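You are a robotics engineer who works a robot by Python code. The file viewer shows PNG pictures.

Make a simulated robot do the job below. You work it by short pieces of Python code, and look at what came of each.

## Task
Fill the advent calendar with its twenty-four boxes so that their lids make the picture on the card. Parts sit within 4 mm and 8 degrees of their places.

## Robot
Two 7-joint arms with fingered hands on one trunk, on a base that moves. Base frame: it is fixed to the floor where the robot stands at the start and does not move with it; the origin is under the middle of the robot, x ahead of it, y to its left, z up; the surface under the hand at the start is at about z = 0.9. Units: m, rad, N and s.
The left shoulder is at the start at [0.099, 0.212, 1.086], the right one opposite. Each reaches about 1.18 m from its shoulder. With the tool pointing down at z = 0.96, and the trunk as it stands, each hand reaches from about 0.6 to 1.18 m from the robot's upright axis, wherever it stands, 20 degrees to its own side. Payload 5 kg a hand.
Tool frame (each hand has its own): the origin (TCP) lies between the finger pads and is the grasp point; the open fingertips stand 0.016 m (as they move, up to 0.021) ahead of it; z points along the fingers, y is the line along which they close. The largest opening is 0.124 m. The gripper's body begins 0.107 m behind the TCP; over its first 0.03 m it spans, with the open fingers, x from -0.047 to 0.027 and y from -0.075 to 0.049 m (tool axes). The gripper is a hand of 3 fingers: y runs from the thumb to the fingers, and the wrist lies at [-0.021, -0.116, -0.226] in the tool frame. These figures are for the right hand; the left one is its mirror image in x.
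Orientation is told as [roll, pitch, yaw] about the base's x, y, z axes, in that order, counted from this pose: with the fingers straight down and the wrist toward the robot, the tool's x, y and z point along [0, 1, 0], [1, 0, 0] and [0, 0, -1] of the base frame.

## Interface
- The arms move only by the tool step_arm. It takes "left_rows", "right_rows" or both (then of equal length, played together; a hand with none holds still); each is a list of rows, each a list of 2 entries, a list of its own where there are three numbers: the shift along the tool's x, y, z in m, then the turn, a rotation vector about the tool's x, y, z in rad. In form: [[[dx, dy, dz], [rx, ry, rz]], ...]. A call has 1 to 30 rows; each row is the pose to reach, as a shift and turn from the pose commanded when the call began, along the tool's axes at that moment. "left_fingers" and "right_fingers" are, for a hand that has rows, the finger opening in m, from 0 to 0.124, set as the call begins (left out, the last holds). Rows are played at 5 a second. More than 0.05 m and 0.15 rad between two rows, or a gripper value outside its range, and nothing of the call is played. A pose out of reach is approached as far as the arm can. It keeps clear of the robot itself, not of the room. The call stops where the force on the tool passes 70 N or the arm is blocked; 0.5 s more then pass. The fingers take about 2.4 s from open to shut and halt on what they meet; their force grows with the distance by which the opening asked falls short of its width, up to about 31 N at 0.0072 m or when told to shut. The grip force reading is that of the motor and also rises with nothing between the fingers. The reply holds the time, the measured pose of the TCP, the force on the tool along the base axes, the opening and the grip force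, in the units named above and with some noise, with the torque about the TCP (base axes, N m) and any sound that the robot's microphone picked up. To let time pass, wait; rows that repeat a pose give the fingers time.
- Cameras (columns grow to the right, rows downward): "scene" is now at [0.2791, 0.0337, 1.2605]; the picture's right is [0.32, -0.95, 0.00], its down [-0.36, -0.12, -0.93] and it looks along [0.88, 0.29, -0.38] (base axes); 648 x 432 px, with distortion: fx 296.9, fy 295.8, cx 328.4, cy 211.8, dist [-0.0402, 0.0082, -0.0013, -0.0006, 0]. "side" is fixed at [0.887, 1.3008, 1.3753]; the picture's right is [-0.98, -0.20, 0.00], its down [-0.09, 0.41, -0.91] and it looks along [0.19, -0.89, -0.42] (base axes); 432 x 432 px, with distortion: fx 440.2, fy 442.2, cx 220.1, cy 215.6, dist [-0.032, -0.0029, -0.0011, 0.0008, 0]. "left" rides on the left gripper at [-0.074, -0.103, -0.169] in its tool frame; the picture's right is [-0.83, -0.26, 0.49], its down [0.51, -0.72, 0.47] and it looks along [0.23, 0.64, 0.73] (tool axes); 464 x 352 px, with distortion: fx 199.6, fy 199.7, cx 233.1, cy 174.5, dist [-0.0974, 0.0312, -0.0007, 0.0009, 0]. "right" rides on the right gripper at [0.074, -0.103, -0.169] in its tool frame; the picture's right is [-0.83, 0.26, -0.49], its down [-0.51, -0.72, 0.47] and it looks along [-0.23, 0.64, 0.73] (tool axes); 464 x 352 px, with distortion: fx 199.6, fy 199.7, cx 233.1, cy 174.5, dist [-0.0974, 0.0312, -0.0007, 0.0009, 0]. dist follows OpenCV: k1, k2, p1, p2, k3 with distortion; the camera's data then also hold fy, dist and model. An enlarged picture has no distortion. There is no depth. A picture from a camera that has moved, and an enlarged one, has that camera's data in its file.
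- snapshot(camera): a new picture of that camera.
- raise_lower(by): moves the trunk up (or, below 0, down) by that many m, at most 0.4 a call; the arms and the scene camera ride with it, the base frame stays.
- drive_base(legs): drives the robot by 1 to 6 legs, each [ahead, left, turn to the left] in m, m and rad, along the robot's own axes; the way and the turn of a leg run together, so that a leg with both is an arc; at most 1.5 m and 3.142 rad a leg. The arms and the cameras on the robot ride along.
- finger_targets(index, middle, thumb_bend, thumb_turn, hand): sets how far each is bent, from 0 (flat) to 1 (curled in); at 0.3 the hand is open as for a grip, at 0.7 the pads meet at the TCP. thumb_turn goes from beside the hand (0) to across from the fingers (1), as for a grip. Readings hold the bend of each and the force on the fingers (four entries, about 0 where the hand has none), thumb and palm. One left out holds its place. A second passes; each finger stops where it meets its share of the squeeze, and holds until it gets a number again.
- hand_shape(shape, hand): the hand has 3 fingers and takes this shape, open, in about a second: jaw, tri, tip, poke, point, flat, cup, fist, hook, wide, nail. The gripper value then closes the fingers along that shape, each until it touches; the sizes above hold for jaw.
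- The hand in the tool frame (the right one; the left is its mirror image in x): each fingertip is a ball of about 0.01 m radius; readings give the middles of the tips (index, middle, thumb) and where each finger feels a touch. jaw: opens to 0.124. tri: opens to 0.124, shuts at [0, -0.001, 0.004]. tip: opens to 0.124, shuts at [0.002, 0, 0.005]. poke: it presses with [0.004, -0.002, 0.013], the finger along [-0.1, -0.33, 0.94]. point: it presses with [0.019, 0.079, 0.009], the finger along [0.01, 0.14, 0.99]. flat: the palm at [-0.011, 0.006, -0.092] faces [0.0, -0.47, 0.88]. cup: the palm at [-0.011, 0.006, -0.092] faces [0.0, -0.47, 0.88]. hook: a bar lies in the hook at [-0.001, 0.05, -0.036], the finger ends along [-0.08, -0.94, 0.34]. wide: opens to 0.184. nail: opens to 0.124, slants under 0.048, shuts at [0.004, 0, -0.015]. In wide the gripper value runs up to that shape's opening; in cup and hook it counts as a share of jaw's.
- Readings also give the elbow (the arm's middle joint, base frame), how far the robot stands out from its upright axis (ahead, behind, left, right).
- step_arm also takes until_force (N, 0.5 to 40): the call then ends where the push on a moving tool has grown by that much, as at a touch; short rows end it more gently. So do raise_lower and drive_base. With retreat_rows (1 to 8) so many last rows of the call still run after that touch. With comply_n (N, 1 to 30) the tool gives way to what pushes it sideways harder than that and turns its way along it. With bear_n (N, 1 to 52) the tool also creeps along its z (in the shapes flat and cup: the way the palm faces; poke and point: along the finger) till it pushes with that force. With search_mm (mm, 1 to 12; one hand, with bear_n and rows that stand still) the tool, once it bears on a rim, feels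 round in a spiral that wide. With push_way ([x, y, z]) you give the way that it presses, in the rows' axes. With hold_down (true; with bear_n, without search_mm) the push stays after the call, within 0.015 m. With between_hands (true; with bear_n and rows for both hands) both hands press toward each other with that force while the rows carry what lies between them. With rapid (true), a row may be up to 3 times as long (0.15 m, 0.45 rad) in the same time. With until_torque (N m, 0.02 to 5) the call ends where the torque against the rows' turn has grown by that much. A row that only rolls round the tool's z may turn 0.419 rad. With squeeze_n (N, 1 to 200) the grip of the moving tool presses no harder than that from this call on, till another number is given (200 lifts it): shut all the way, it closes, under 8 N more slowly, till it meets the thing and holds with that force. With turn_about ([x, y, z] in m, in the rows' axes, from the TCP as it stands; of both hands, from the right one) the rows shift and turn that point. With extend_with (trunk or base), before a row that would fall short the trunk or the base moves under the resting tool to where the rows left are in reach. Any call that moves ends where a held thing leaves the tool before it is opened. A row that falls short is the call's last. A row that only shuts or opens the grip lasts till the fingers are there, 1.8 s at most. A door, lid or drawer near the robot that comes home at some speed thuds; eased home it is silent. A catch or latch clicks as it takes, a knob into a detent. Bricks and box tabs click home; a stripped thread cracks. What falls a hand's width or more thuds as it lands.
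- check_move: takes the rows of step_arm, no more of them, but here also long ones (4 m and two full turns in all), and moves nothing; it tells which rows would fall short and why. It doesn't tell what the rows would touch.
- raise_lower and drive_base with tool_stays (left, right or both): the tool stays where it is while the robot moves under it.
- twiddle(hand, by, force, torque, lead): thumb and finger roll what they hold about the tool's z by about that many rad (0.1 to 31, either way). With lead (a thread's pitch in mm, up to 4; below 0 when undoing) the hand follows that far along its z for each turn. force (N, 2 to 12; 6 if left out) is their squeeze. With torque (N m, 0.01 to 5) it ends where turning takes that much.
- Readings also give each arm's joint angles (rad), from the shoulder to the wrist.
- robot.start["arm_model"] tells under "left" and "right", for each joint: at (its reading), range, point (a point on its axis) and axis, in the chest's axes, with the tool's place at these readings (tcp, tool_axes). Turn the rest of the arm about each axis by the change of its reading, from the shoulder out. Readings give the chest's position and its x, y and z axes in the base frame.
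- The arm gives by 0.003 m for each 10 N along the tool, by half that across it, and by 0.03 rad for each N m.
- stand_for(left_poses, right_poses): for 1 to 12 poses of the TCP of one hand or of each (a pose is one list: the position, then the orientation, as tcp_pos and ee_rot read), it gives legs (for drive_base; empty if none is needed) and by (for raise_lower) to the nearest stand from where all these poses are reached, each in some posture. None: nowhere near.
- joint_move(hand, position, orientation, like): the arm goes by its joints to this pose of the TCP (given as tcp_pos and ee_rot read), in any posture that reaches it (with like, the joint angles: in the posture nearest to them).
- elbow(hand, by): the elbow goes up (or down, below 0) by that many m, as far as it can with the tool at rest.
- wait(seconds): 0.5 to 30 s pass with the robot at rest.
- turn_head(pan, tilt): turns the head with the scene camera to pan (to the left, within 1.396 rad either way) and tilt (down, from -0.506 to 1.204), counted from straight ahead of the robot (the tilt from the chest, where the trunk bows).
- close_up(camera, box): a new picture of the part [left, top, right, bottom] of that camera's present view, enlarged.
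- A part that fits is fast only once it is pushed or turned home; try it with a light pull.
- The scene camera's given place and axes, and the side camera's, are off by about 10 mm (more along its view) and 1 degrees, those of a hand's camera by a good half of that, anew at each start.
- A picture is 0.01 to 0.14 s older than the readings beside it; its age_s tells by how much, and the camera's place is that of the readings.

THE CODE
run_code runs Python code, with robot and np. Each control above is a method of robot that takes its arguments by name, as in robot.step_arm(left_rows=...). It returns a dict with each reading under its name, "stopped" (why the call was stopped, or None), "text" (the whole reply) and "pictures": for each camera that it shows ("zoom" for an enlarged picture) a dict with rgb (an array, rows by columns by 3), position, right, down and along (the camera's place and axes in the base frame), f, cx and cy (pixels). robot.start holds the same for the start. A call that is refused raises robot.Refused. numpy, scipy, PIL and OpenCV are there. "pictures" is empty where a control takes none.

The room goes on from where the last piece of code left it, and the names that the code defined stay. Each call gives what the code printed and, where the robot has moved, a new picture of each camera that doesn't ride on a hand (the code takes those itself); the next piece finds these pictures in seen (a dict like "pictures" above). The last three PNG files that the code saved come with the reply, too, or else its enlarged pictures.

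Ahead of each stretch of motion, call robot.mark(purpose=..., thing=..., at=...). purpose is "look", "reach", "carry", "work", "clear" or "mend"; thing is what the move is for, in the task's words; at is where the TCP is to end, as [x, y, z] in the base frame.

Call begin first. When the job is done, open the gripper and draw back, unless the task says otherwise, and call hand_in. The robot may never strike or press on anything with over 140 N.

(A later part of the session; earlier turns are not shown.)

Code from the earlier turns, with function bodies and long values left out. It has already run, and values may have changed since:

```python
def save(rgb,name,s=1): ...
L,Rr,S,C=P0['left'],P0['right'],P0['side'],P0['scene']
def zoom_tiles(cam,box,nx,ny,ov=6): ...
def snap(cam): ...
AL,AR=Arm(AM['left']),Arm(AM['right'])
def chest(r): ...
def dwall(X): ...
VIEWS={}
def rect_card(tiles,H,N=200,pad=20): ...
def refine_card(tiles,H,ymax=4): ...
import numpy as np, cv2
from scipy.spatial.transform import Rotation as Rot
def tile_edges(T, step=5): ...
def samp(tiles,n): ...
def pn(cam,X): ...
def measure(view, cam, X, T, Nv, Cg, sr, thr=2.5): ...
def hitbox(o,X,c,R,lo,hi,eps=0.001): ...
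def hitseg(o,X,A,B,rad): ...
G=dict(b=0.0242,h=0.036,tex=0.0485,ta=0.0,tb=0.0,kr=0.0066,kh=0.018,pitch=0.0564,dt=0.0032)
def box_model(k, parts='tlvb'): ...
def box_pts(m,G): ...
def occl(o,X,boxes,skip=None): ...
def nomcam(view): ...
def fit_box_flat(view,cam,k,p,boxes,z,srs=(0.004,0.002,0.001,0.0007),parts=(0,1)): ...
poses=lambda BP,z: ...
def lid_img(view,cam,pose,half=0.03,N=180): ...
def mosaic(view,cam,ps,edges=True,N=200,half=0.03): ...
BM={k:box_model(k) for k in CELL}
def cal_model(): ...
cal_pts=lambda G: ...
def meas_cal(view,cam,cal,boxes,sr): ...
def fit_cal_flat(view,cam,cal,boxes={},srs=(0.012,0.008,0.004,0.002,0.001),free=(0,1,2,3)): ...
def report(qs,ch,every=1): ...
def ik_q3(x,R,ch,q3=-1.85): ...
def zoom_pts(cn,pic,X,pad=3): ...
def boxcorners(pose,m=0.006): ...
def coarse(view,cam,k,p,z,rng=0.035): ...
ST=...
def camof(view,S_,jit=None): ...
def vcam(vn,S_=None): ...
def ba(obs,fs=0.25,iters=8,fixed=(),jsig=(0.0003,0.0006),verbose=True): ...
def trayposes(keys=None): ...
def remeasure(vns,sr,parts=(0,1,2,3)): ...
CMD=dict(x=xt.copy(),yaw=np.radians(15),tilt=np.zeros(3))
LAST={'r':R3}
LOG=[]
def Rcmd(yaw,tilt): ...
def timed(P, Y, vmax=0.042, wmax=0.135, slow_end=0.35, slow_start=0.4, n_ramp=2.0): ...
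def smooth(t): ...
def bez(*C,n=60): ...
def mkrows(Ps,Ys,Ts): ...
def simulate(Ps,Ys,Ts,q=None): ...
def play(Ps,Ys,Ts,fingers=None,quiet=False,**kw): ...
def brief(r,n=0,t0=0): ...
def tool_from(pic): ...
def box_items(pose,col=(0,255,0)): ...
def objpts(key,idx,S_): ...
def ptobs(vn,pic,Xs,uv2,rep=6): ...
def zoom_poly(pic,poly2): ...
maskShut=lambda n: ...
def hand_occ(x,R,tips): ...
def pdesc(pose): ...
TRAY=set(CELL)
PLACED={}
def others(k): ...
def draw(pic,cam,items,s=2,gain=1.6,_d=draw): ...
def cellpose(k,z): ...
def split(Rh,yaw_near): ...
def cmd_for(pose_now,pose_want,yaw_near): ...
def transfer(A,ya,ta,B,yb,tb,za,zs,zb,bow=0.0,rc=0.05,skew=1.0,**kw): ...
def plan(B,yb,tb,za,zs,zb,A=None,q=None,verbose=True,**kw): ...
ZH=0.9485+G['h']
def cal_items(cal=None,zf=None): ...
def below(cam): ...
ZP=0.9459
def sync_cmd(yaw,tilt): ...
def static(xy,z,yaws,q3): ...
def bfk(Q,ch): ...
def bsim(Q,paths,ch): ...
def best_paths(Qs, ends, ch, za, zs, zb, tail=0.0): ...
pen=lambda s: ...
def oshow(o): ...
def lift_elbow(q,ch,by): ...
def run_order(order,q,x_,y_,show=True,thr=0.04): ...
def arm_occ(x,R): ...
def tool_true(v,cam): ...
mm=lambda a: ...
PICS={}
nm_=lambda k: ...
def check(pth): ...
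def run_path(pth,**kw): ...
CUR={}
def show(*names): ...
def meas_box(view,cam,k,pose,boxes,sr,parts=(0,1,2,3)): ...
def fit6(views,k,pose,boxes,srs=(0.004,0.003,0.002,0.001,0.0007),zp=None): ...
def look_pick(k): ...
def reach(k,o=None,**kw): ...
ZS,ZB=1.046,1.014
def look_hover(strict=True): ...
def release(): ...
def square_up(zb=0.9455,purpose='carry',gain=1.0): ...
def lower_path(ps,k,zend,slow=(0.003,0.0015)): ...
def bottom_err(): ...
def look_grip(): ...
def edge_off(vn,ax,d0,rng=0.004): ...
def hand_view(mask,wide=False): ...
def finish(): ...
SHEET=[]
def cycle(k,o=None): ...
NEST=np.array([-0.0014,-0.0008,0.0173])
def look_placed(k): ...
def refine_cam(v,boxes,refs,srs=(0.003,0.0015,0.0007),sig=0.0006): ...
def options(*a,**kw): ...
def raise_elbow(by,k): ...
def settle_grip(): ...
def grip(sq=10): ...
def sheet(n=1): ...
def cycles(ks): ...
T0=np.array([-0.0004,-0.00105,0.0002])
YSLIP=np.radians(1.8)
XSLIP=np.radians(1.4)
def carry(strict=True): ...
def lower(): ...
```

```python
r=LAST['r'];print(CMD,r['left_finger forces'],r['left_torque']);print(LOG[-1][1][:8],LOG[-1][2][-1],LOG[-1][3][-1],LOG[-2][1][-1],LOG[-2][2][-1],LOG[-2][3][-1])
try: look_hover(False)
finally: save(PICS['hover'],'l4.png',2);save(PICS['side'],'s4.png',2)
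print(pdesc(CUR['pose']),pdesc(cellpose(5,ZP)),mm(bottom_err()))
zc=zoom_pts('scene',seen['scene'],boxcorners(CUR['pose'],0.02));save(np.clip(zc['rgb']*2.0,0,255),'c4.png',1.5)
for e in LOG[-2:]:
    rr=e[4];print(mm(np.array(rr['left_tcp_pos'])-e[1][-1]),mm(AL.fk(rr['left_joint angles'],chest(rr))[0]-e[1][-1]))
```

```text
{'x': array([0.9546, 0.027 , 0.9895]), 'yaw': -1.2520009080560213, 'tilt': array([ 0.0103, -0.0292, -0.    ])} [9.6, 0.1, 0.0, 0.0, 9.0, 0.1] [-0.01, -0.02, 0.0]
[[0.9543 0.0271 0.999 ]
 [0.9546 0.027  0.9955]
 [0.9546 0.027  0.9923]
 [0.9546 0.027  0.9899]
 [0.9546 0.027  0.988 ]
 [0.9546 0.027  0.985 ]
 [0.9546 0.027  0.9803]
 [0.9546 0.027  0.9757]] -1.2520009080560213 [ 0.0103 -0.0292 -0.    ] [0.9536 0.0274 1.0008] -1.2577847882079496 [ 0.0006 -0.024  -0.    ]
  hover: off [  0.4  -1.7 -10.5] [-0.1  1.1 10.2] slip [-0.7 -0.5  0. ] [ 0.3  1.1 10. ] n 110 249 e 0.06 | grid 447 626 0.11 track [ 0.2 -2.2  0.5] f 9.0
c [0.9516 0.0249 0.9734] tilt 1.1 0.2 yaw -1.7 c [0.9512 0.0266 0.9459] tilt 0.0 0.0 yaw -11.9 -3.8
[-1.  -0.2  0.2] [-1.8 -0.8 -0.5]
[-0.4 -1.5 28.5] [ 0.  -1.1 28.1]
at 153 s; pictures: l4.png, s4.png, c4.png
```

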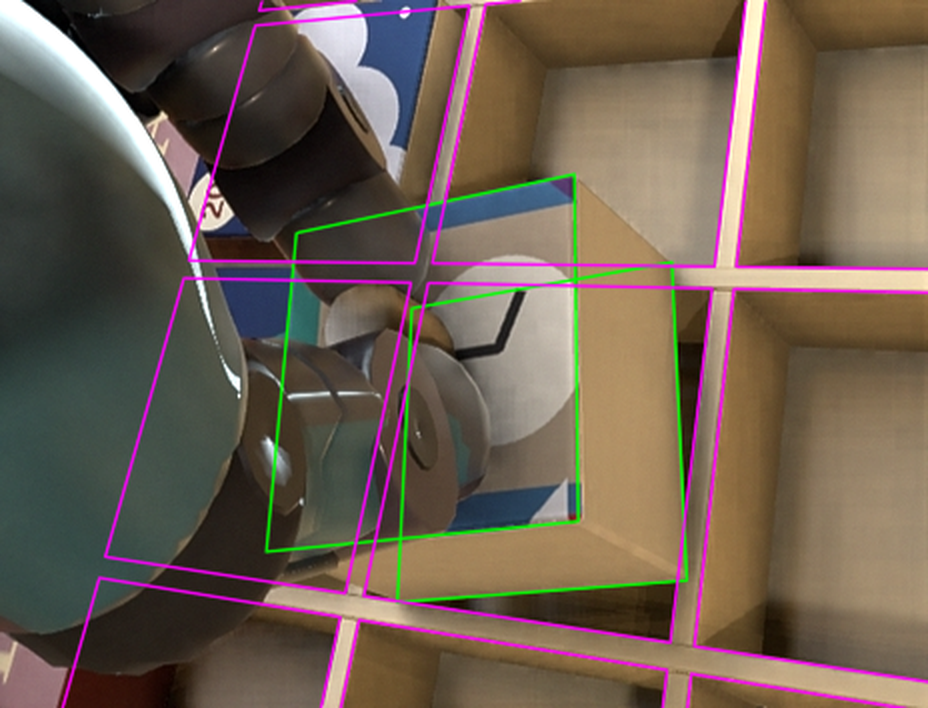

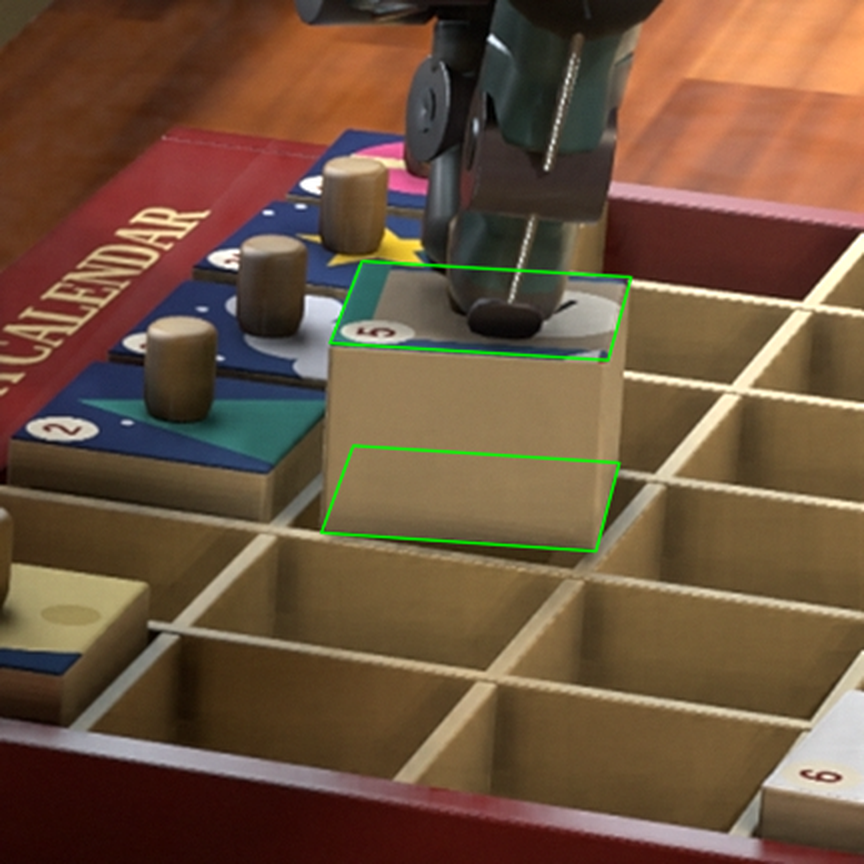

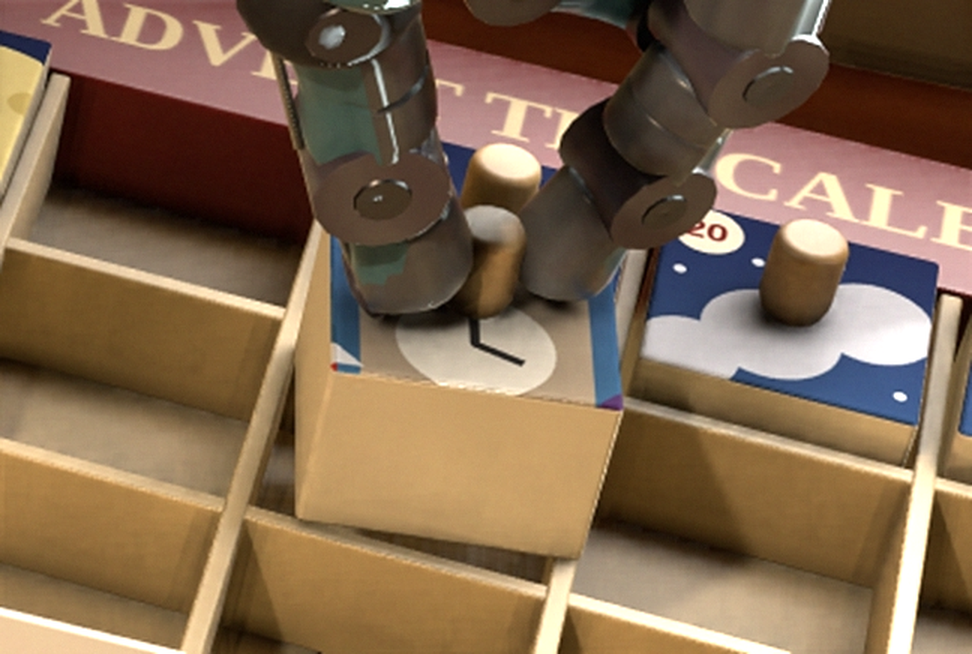

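```python
for i,e in enumerate(LOG):
    rr=e[4]
    if i>=11 and rr['left_finger forces'][0]>1.5:
        t=rr['left_fingertips'];tc=rr.get('left_touch');print(i,rr['clock'],'n',len(e[1]),'z %.3f'%rr['left_tcp_pos'][2],'idx',mm(t[0]),'th',mm(t[2]),'touch',mm(tc[0]) if tc and tc[0] else None,mm(tc[2]) if tc and tc[2] else None,rr['left_finger forces'][0],rr['left_grasp_force'],rr['left_bend'],'STOP' if rr['stopped'] else '')
```

```text
14 53.4 n 4 z 0.959 idx [-3.4 11.9  4.8] th [  0.6 -15.    2.7] touch [-0.8  4.9  5.1] [ 1.3 -7.4  3.9] 10.7 12.2 [0.68, 0.95, 0.67, 1.0] 
15 57.4 n 18 z 1.002 idx [-3.4 11.9  4.8] th [  0.6 -15.    2.7] touch [-0.8  5.2  5.4] [ 1.6 -7.3  2.2] 10.9 12.1 [0.68, 1.0, 0.67, 1.0] 
16 58.9 n 10 z 0.990 idx [-3.4 11.9  4.8] th [ -1.5 -15.2   4.5] touch [-1.1  5.9  4.7] [-0.1 -8.1  5.1] 6.5 6.8 [0.67, 1.0, 0.67, 1.0] STOP
17 59.9 n 3 z 0.995 idx [-2.3 13.2  5.5] th [ -1.1 -14.6   3.2] touch [0.1 5.9 5.1] [-0.5 -6.6  4.2] 5.1 5.7 [0.67, 1.0, 0.67, 1.0] 
18 62.8 n 12 z 0.963 idx [-2.3 13.2  5.5] th [  0.3 -14.    3.6] touch [0.2 5.9 5. ] [ 0.7 -6.6  3.8] 4.8 5.4 [0.67, 1.0, 0.66, 1.0] 
21 69.8 n 4 z 0.960 idx [-2.8 10.6  5.2] th [ -0.2 -17.7   3.7] touch [-3.3  4.4  6. ] [-0.7 -9.4  3.6] 11.6 12.0 [0.67, 0.99, 0.66, 1.0] 
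22 73.5 n 16 z 1.002 idx [-2.8 10.6  5.2] th [ -0.2 -17.7   3.7] touch [-3.2  3.8  5.9] [-0.8 -8.9  3.4] 11.4 11.8 [0.67, 1.0, 0.66, 1.0] 
23 76.3 n 12 z 0.964 idx [-2.8 10.6  5.2] th [ -1.  -16.2   3.5] touch [-3.3  4.   6.3] [-1.4 -7.3  4.2] 12.3 12.0 [0.67, 1.0, 0.66, 1.0] 
26 83.8 n 4 z 0.960 idx [-2.7 12.9  4.9] th [  0.1 -15.3   2.5] touch [-2.   6.   5.1] [-0.7 -7.3  2.8] 8.1 9.5 [0.68, 1.0, 0.67, 1.0] 
27 87.3 n 15 z 1.002 idx [-2.7 12.9  4.9] th [ -0.5 -15.    3.4] touch [-2.6  5.8  5. ] [-2.2 -6.8  3.2] 8.6 10.0 [0.67, 1.0, 0.67, 1.0] 
28 88.1 n 2 z 0.998 idx [-2.7 12.9  4.9] th [ -0.5 -15.    3.4] touch [-2.2  6.6  5.6] [-2.2 -7.1  2.5] 8.4 10.4 [0.67, 1.0, 0.67, 1.0] 
29 91.0 n 12 z 0.964 idx [-2.7 12.9  4.9] th [ -0.5 -15.    3.4] touch [-3.3  5.8  5.7] [-2.6 -7.4  3.8] 8.6 10.1 [0.67, 1.0, 0.67, 1.0] 
32 98.6 n 4 z 0.959 idx [-2.4 18.   4.9] th [  0.3 -11.    2.8] touch [-0.8 11.   5.6] [ 0.3 -2.6  3.8] 7.8 9.9 [0.64, 0.99, 0.68, 1.0] 
33 102.5 n 17 z 1.000 idx [-2.4 18.   4.9] th [  0.3 -11.    2.8] touch [-1.2 11.   4.6] [-0.7 -1.8  4.5] 7.7 10.6 [0.64, 1.0, 0.68, 1.0] 
34 105.3 n 12 z 0.964 idx [-2.9 18.3  5.1] th [  0.3 -11.    2.8] touch [-0.8 10.7  5.1] [-0.3 -3.9  6.2] 8.2 10.1 [0.64, 1.0, 0.71, 1.0] 
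37 114.7 n 4 z 0.959 idx [-3.3 13.7  4.2] th [  0.  -13.8   2.8] touch [-2.8  7.1  4.8] [ 0.6 -5.6  2.4] 7.7 9.9 [0.67, 0.98, 0.67, 1.0] 
38 119.4 n 22 z 1.003 idx [-3.3 13.7  4.2] th [ -1.2 -13.7   3.4] touch [-1.7  6.7  3.6] [-0.6 -5.7  2.9] 8.4 9.9 [0.67, 1.0, 0.67, 1.0] 
39 120.3 n 2 z 0.998 idx [-3.4 14.4  3. ] th [ -1.2 -13.7   3.4] touch [-2.5  7.3  4.6] [-1.3 -5.6  3.1] 8.5 10.0 [0.67, 1.0, 0.67, 1.0] 
40 123.0 n 12 z 0.963 idx [-3.4 14.4  3. ] th [ -0.1 -13.7   3. ] touch [-1.8  7.   3.6] [-0.2 -6.2  3.6] 8.4 10.6 [0.67, 1.0, 0.67, 1.0] 
43 129.7 n 4 z 0.959 idx [-2.8 12.6  5.3] th [  0.  -16.9   3. ] touch [-0.9  5.3  5.4] [ 0.  -7.2  3.4] 2.3 10.2 [0.66, 0.93, 0.66, 1.0] 
44 136.3 n 28 z 1.001 idx [-2.8 12.6  5.3] th [ -1.5 -13.4   3.1] touch [-1.9  7.2  5.3] [-0.1 -6.1  4.2] 8.2 9.9 [0.67, 1.0, 0.67, 1.0] 
45 139.1 n 12 z 0.965 idx [-2.8 12.6  5.3] th [ -1.5 -13.4   3.1] touch [-1.7  6.9  5.8] [ 0.3 -6.5  3.7] 8.3 9.8 [0.67, 1.0, 0.67, 1.0] 
48 146.7 n 4 z 0.959 idx [-4.2 10.9  5.4] th [ -0.2 -15.3   2.9] touch [-1.9  4.6  4.6] [-1.5 -8.3  3.6] 9.3 9.9 [0.68, 1.0, 0.66, 1.0] 
49 150.9 n 19 z 1.001 idx [-4.2 10.9  5.4] th [ -0.9 -16.1   3.2] touch [-2.9  3.9  5. ] [-0.2 -8.1  2.6] 9.2 9.9 [0.68, 1.0, 0.66, 1.0] 
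50 152.8 n 12 z 0.990 idx [-4.  12.3  5.2] th [ -1.5 -15.7   3.3] touch [-2.2  5.1  4.8] [-1.7 -7.8  4.5] 9.6 9.9 [0.67, 1.0, 0.66, 1.0] STOP
at 153 s; pictures: none, as the robot has not moved
```

```python
ZLOW=0.9402
def descend():
    k=CUR['k'];ps=CUR['pose'];gap=ps[0][2]-G['h']-ST['cal'][2];dz=ps[0][2]-(ZP-0.0002)-0.5*(CUR['ttrack'][2]-T0[2])
    a=[0.6*gap,gap+0.0015,gap+0.005];slow=(0.003,0.0015);rest=dz-sum(slow)-a[-1];n=max(1,int(np.ceil(rest/0.005)));st=np.r_[a,a[-1]+np.cumsum([rest/n]*n+list(slow))]
    # centre the box once it is well inside the cell
    x1,y1,t1_=cmd_for(ps,cellpose(k,ZP),CMD['yaw']);f=np.clip((st-gap-0.004)/0.015,0,1)*0.6
    pth=(np.c_[CMD['x'][:2]+(x1[:2]-CMD['x'][:2])*f[:,None],CMD['x'][2]-st],CMD['yaw']+(y1-CMD['yaw'])*f,CMD['tilt']+(t1_-CMD['tilt'])*f[:,None])
    robot.mark(purpose='carry',thing=nm_(k),at=pth[0][-1].tolist());check(pth)
    r=play(*pth,until_force=4,quiet=True)
    if r['stopped']:
        i=int(np.argmin(abs(pth[0][:,2]-r['left_tcp_pos'][2])));xs,_=sync_cmd(pth[1][i],pth[2][i]);CMD.update(x=np.r_[pth[0][i][:2],xs[2]],yaw=float(pth[1][i]),tilt=pth[2][i].copy())
    x,R=tool_from(snap('left'));short=0.5*(x[2]+r['left_tcp_pos'][2])-pth[0][-1][2];print('  lowered: short by %.1f'%(short*1e3),'F',r['left_ft_force'],[l for l in r['text'].split('\n') if 'sound' in l or 'hear' in l],end=' ')
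    assert short<0.003,'not down'
def square_up(zb=ZLOW,purpose='carry',gain=0.85):
    k=CUR['k'];x1,y1,t1_=cmd_for(CUR['pose'],cellpose(k,zb+G['h']),CMD['yaw']);x1[:2]=CMD['x'][:2]+(x1-CMD['x'])[:2]*gain
    n=max(2,int(np.ceil(abs(y1-CMD['yaw'])/0.05)));f=np.arange(1,n+1)/n;Ps=CMD['x']+(x1-CMD['x'])*f[:,None]
    if x1[2]>CMD['x'][2]+0.0015: f=np.r_[0,f];Ps=np.c_[CMD['x'][:2]+(x1-CMD['x'])[:2]*f[:,None],np.full(n+1,x1[2])]
    pth=(Ps,CMD['yaw']+(y1-CMD['yaw'])*f,CMD['tilt']+(t1_-CMD['tilt'])*f[:,None])
    robot.mark(purpose=purpose,thing=nm_(k),at=x1.tolist());r=run_path(pth,quiet=True);assert r['stopped'] is None
def finish(need=0.0007):
    for i in range(4):
        m=bottom_err();e,dr=CUR['err'];print('  margin',mm(m))
        if m>=need-0.0001*i and abs(dr[:2]).max()<2.5: break
        assert i<3,'does not line up'
        zb=CUR['pose'][0][2]-G['h'];square_up(min(max(zb-0.001,ZLOW),ZLOW+0.001));look_hover()
    descend();release()
try:
    square_up(0.9422,'mend');look_hover(False);finish()
finally: sheet()
```

```text
hover: off [ 0.6  1.3 -6.7] [ 0.6 -0.7 -1.7] slip [ 0.6  0.2 -0.2] [ 0.6 -0.7 -2. ] n 107 283 e 0.07 | grid 450 465 0.11 track [-0.3 -0.9  0.2] f 9.0
  margin -0.6
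  hover: off [ 0.7 -0.9 -8. ] [ 0.  -0.1 -0.2] slip [ 0.1 -0.1 -0.2] [-0.   0.   0.1] n 109 283 e 0.06 | grid 438 437 0.12 track [ 0.3 -1.9  0.1] f 9.0
Traceback (most recent call last):
  File "code71", line 29, in <module>
    square_up(0.9422,'mend');look_hover(False);finish()
                                               ~~~~~~^^
  File "code71", line 26, in finish
    zb=CUR['pose'][0][2]-G['h'];square_up(min(max(zb-0.001,ZLOW),ZLOW+0.001));look_hover()
                                                                              ~~~~~~~~~~^^
  File "code53", line 26, in look_hover
    if strict: assert abs(ps[0]-want[0]).max()<0.004 and abs(dr).max()<5,'off'
                      ^^^^^^^^^^^^^^^^^^^^^^^^^^^^^^^^^^^^^^^^^^^^^^^^^^
AssertionError: off
at 155 s; pictures: scene, side, steps.png
```

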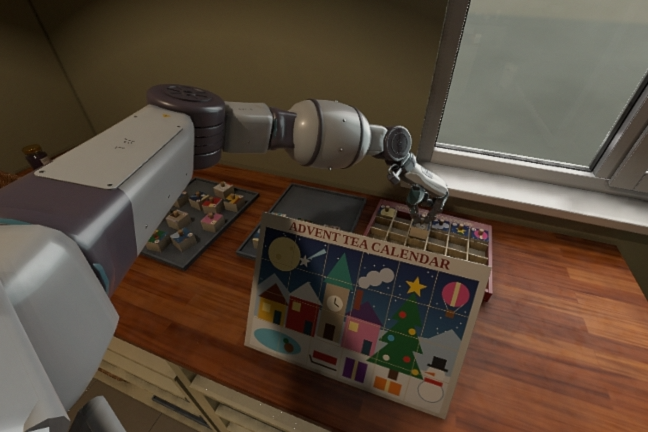

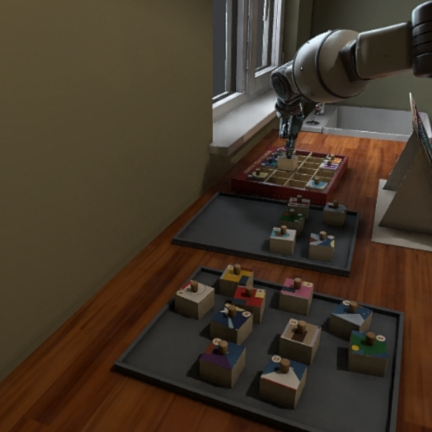

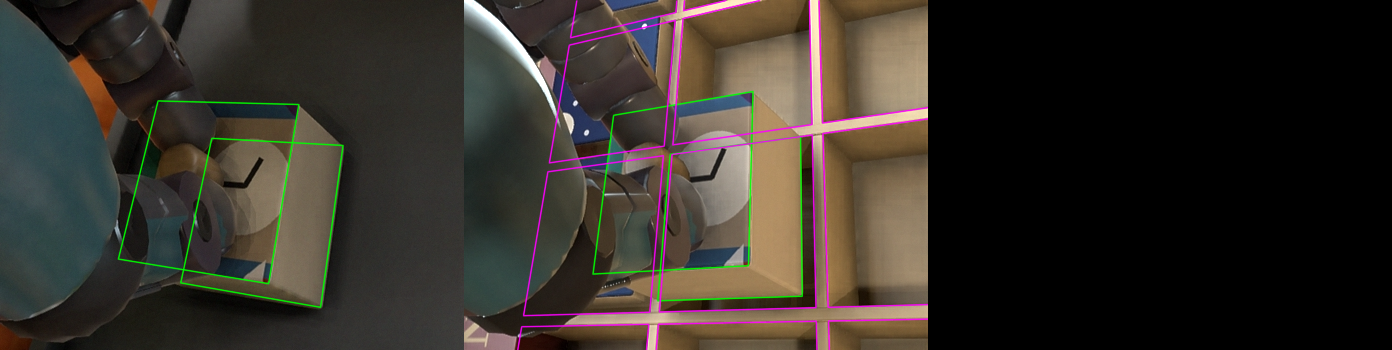

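```python
def settled():
    ps=CUR['pose'];return (ps[0]-(CUR['ttrack']-T0)*np.array([0.55,0.75,0.6]),ps[1])
def margin(ps):
    want=cellpose(CUR['k'],0);b=G['b'];X=np.array([[x,y,-G['h']] for x in(-b,b) for y in(-b,b)])@ps[1].T+ps[0]
    return (G['pitch']-G['dt'])/2-abs(((X-want[0])@want[1])[:,:2]).max()
def square_up(zb=ZLOW,purpose='carry',gain=0.85):
    k=CUR['k'];x1,y1,t1_=cmd_for(settled(),cellpose(k,zb+G['h']),CMD['yaw']);x1[:2]=CMD['x'][:2]+(x1-CMD['x'])[:2]*gain
    n=max(3,int(np.ceil(abs(y1-CMD['yaw'])/0.04)));f=smooth(np.arange(1,n+1)/n);Ps=CMD['x']+(x1-CMD['x'])*f[:,None]
    if x1[2]>CMD['x'][2]+0.0015: f=np.r_[0,f];Ps=np.c_[CMD['x'][:2]+(x1-CMD['x'])[:2]*f[:,None],np.full(n+1,x1[2])]
    pth=(Ps,CMD['yaw']+(y1-CMD['yaw'])*f,CMD['tilt']+(t1_-CMD['tilt'])*f[:,None])
    robot.mark(purpose=purpose,thing=nm_(k),at=x1.tolist());r=run_path(pth,quiet=True);assert r['stopped'] is None
def finish(need=0.00065):
    for i in range(4):
        m,m2=margin(CUR['pose']),margin(settled());e,dr=CUR['err'];zb=CUR['pose'][0][2]-G['h'];print('  margin',mm(m),mm(m2),'gap',mm(zb-ST['cal'][2]))
        assert abs(e[:2]).max()<0.005 and abs(dr).max()<12
        if min(m,m2)>=need-0.00012*i and abs(dr[:2]).max()<2.5 and zb<0.9445: break
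        assert i<3,'does not line up'
        square_up(ZLOW+(0.0008 if abs(dr).max()>3 else 0));look_hover(False)
    descend();release()
try: finish()
finally: sheet()
```

```text
margin 1.0 1.5 gap 3.0
rows 9 dt 1.4 stop stopped in row 4 (left hand): the force on the tool changed by as much as was asked; the commanded pose now lies on the row's line, as far along as the tool got tcp [0.9539, 0.0263, 0.9877] [0.014, -0.043, -1.401] F [-0.6, -0.3, 1.2] w 0.008 10.0 q [ 1.65  0.8  -1.8   1.32  1.99 -0.67 -0.66] sw 101 card 0.102 wall 0.113
  lowered: short by 25.6 F [-0.6, -0.3, 1.2] [] Traceback (most recent call last):
  File "code72", line 21, in <module>
    try: finish()
         ~~~~~~^^
  File "code72", line 20, in finish
    descend();release()
    ~~~~~~~^^
  File "code71", line 14, in descend
    assert short<0.003,'not down'
           ^^^^^^^^^^^
AssertionError: not down
at 156 s; pictures: scene, side, steps.png
```

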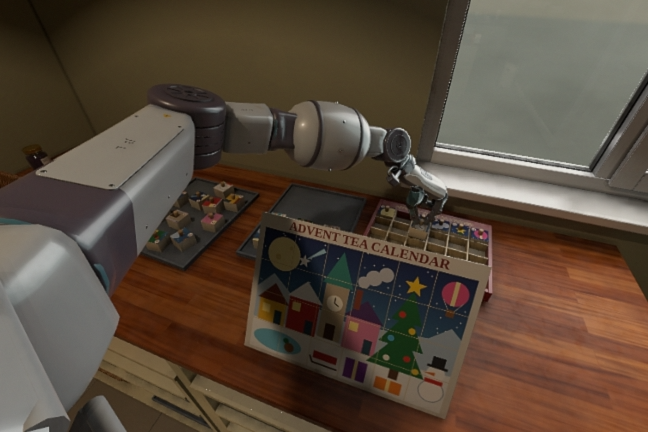

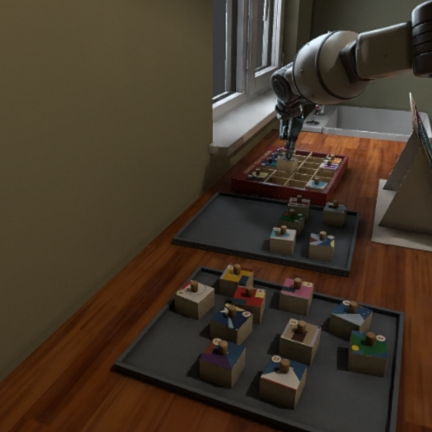

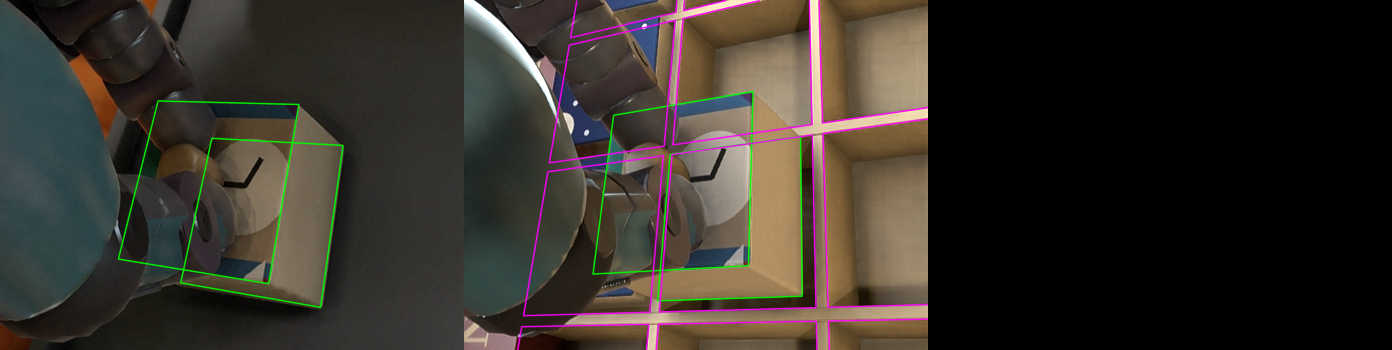

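```python
r=LAST['r'];print(CMD,r['left_finger forces'],r['left_torque'],r['left_fingertips'],r['left_touch'])
try: look_hover(False)
finally: save(PICS['hover'],'l4.png',2);save(PICS['side'],'s4.png',2)
ps=CUR['pose'];want=cellpose(5,0);b=G['b'];X=np.array([[x,y,-G['h']] for x in(-b,b) for y in(-b,b)])@ps[1].T+ps[0]
print(pdesc(ps));print(np.c_[mm(((X-want[0])@want[1])[:,:2]),mm(X[:,2]-ST['cal'][2])],mm((G['pitch']-G['dt'])/2))
zc=zoom_pts('scene',seen['scene'],boxcorners(CUR['pose'],0.015));save(np.clip(zc['rgb']*1.7,0,255),'c4.png',1.5)
```

```text
{'x': array([0.9539, 0.0271, 0.987 ]), 'yaw': -1.4002512839685837, 'tilt': array([ 0.0151, -0.0409, -0.    ])} [9.5, 0.0, 0.0, 0.0, 9.0, 0.0] [0.01, -0.05, 0.01] [[-0.004, 0.0123, 0.0052], [0.0137, -0.0019, -0.0707], [-0.0012, -0.0157, 0.0027]] [[-0.0022, 0.0049, 0.005], None, [-0.0009, -0.0079, 0.0025]]
  hover: off [  1.   -0.4 -12.3] [-0.3 -3.6 -4.8] slip [ 1.  -0.1  0.5] [-0.3 -3.6 -4.5] n 111 280 e 0.09 | grid 440 546 0.12 track [-0.3 -1.4  0.9] f 9.0
c [0.9522 0.0262 0.9715] tilt -3.6 0.4 yaw -16.7
[[-22.9 -22.3  -3. ]
 [-18.9  26.2  -2.4]
 [ 25.5 -26.3   0.1]
 [ 29.5  22.2   0.6]] 26.3
at 156 s; pictures: l4.png, s4.png, c4.png
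```

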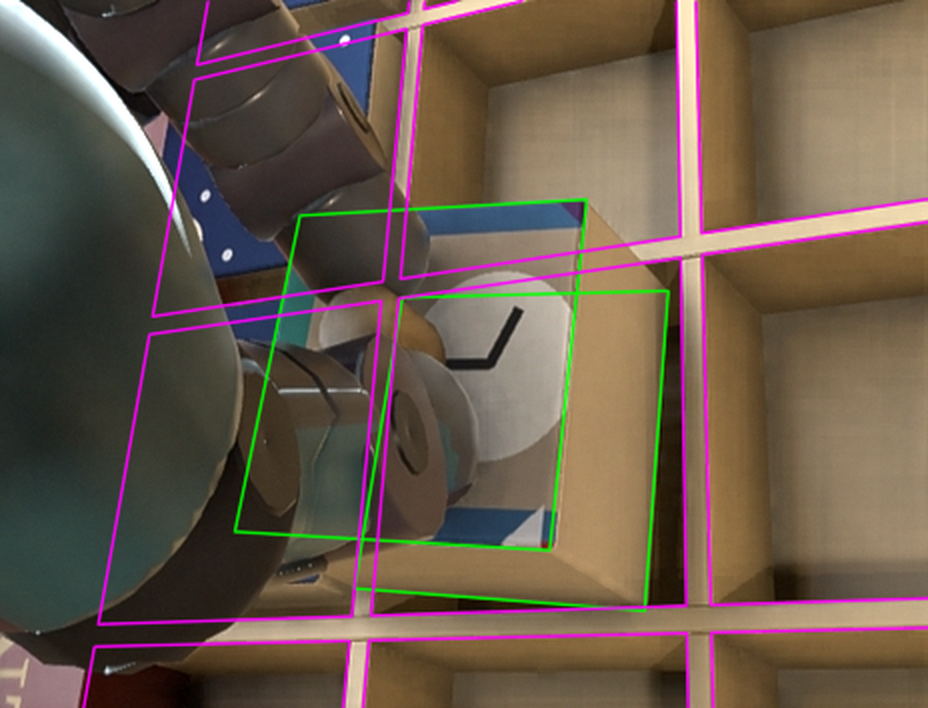

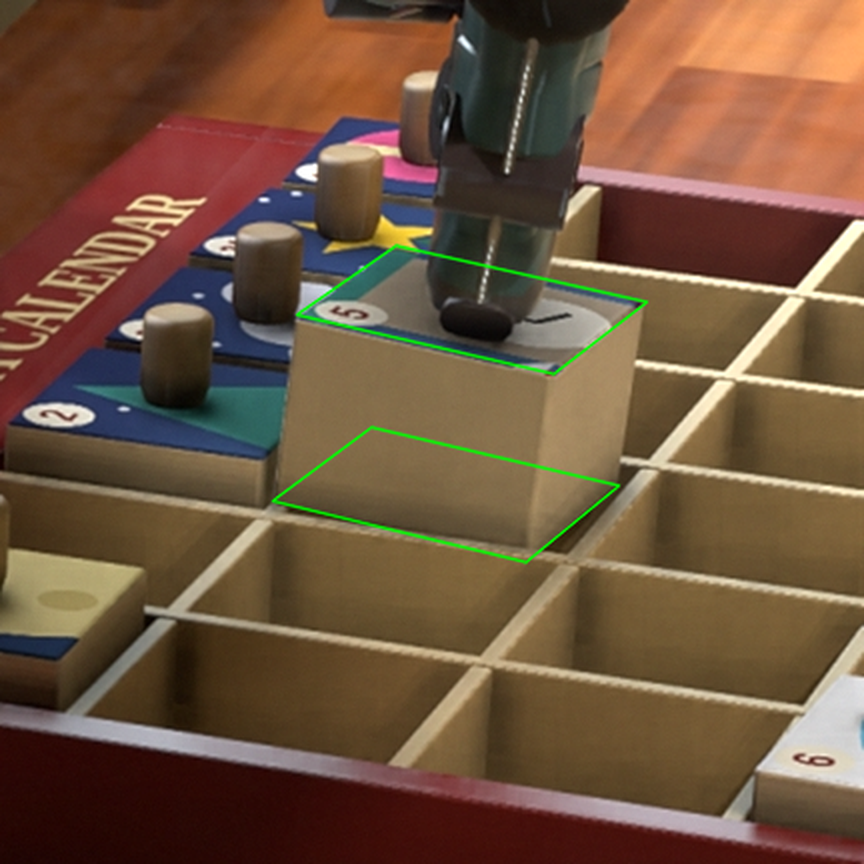

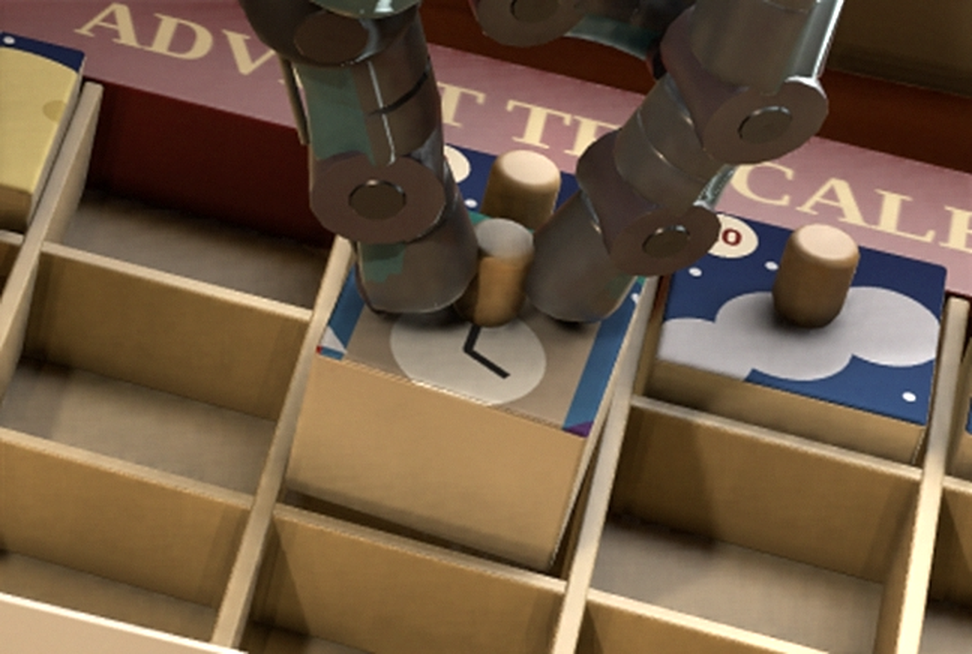

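```python
k=5;ps=CUR['pose'];allb={**others(k),k:ps}
v=hand_view(maskShut,True);cam,ng,nb,e0=refine_cam(v,allb,PLACED);x,R=tool_true(v,cam)
calS2=dict(cam='side',tiles=zoom_tiles('side',[226,135,354,204],3,2,3),extra=arm_occ(x,R))
print('cal by side',fit_cal_flat(calS2,vcam('S'),ST['cal'],allb,srs=(0.002,0.001,0.0007),free=(0,1,3)),ST['cal'])
print('cal by side, start',fit_cal_flat(VIEWS['S'],vcam('S'),ST['cal'],{},srs=(0.002,0.001,0.0007),free=(0,1,3)))
for nm,vv,zp in (('hand',[(v,cam,1)],None),('side',[(calS2,vcam('S'),1)],(ps[0][2],0.3))):
    o=fit6(vv,k,ps,others(k),srs=(0.0015,0.001,0.0007),zp=zp);print(nm,pdesc(o[0]),o[1:3],o[3].round(2))
vc=dict(cam='scene',tiles=[zc,zoom_pts('scene',seen['scene'],boxcorners(ps,0.06))],extra=arm_occ(x,R));cc_,ng,nb,e0=refine_cam(vc,allb,{});print(ng,e0)
o=fit6([(vc,cc_,1),(calS2,vcam('S'),1)],k,ps,others(k),srs=(0.0015,0.001,0.0007));print('scene+side',pdesc(o[0]),o[1:3]);print('joint',pdesc(ps))
# size from vertical silhouettes and divider width from close views
def resid(view,cam,k,pose,boxes):
    i,um,n=meas_box(view,cam,k,pose,boxes,0.001);m=BM[k];X=box_pts(m,G)[i]@pose[1].T+pose[0];r_=((um-pn(cam,X))*n).sum(1)*np.linalg.norm(X-cam[0],axis=1)*1e3
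    out=np.sign(((pn(cam,X)-pn(cam,(pose[0]-pose[1][:,2]*0.018)[None]))*n).sum(1));return {t:(round(float(np.median((r_*out)[m[0][i]==t])),2),int((m[0][i]==t).sum())) for t in (1,2,3) if (m[0][i]==t).any()}
print(resid(v,cam,k,ps,others(k)),resid(calS2,vcam('S'),k,ps,others(k)))
i,um,n=meas_cal(v,cam,ST['cal'],allb,0.001);X=objpts('cal',i,ST);r_=((um-pn(cam,X))*n).sum(1)*np.linalg.norm(X-cam[0],axis=1)*1e3;s_=i<len(cal_model()[0]);print('divider edge inward residual',np.median(r_[s_]))
zz=zoom_pts('side',S,boxcorners(trayposes([17])[17],0.002));save(draw(zz,vcam('S'),box_items(trayposes([17])[17])[:2],s=2,gain=1.5),'s4.png')
save(draw(vc['tiles'][0],cc_,box_items(ps)[:2]+cal_items(),s=2,gain=1.5),'c4.png')
```

```text
cal by side (array([ 0.918 ,  0.0049,  0.9374, -0.2072]), 358, np.float64(0.1820871779518669)) [ 0.9179  0.0049  0.9374 -0.2075]
cal by side, start (array([ 0.918 ,  0.0048,  0.9374, -0.2076]), 553, np.float64(0.12414825037384368))
hand c [0.9521 0.0263 0.9717] tilt -3.6 0.4 yaw -16.7 (110, 0.0849268472252418) [0.21 0.23 0.5  0.22 0.29 0.22]
side c [0.9524 0.0268 0.9716] tilt -3.5 0.8 yaw -16.3 (108, 0.10542756257178995) [0.14 1.87 0.6  0.21 0.24 0.3 ]
285 0.10831049898406235
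scene+side c [0.9527 0.0261 0.9713] tilt -3.0 0.7 yaw -16.3 (202, 0.10127840549082162)
joint c [0.9522 0.0262 0.9715] tilt -3.6 0.4 yaw -16.7
{1: (0.03, 26), 2: (0.06, 28), 3: (-0.02, 24)} {1: (-0.12, 48), 2: (-0.05, 28), 3: (-0.2, 30)}
divider edge inward residual 0.03803707089162123
at 156 s; pictures: s4.png, c4.png
```

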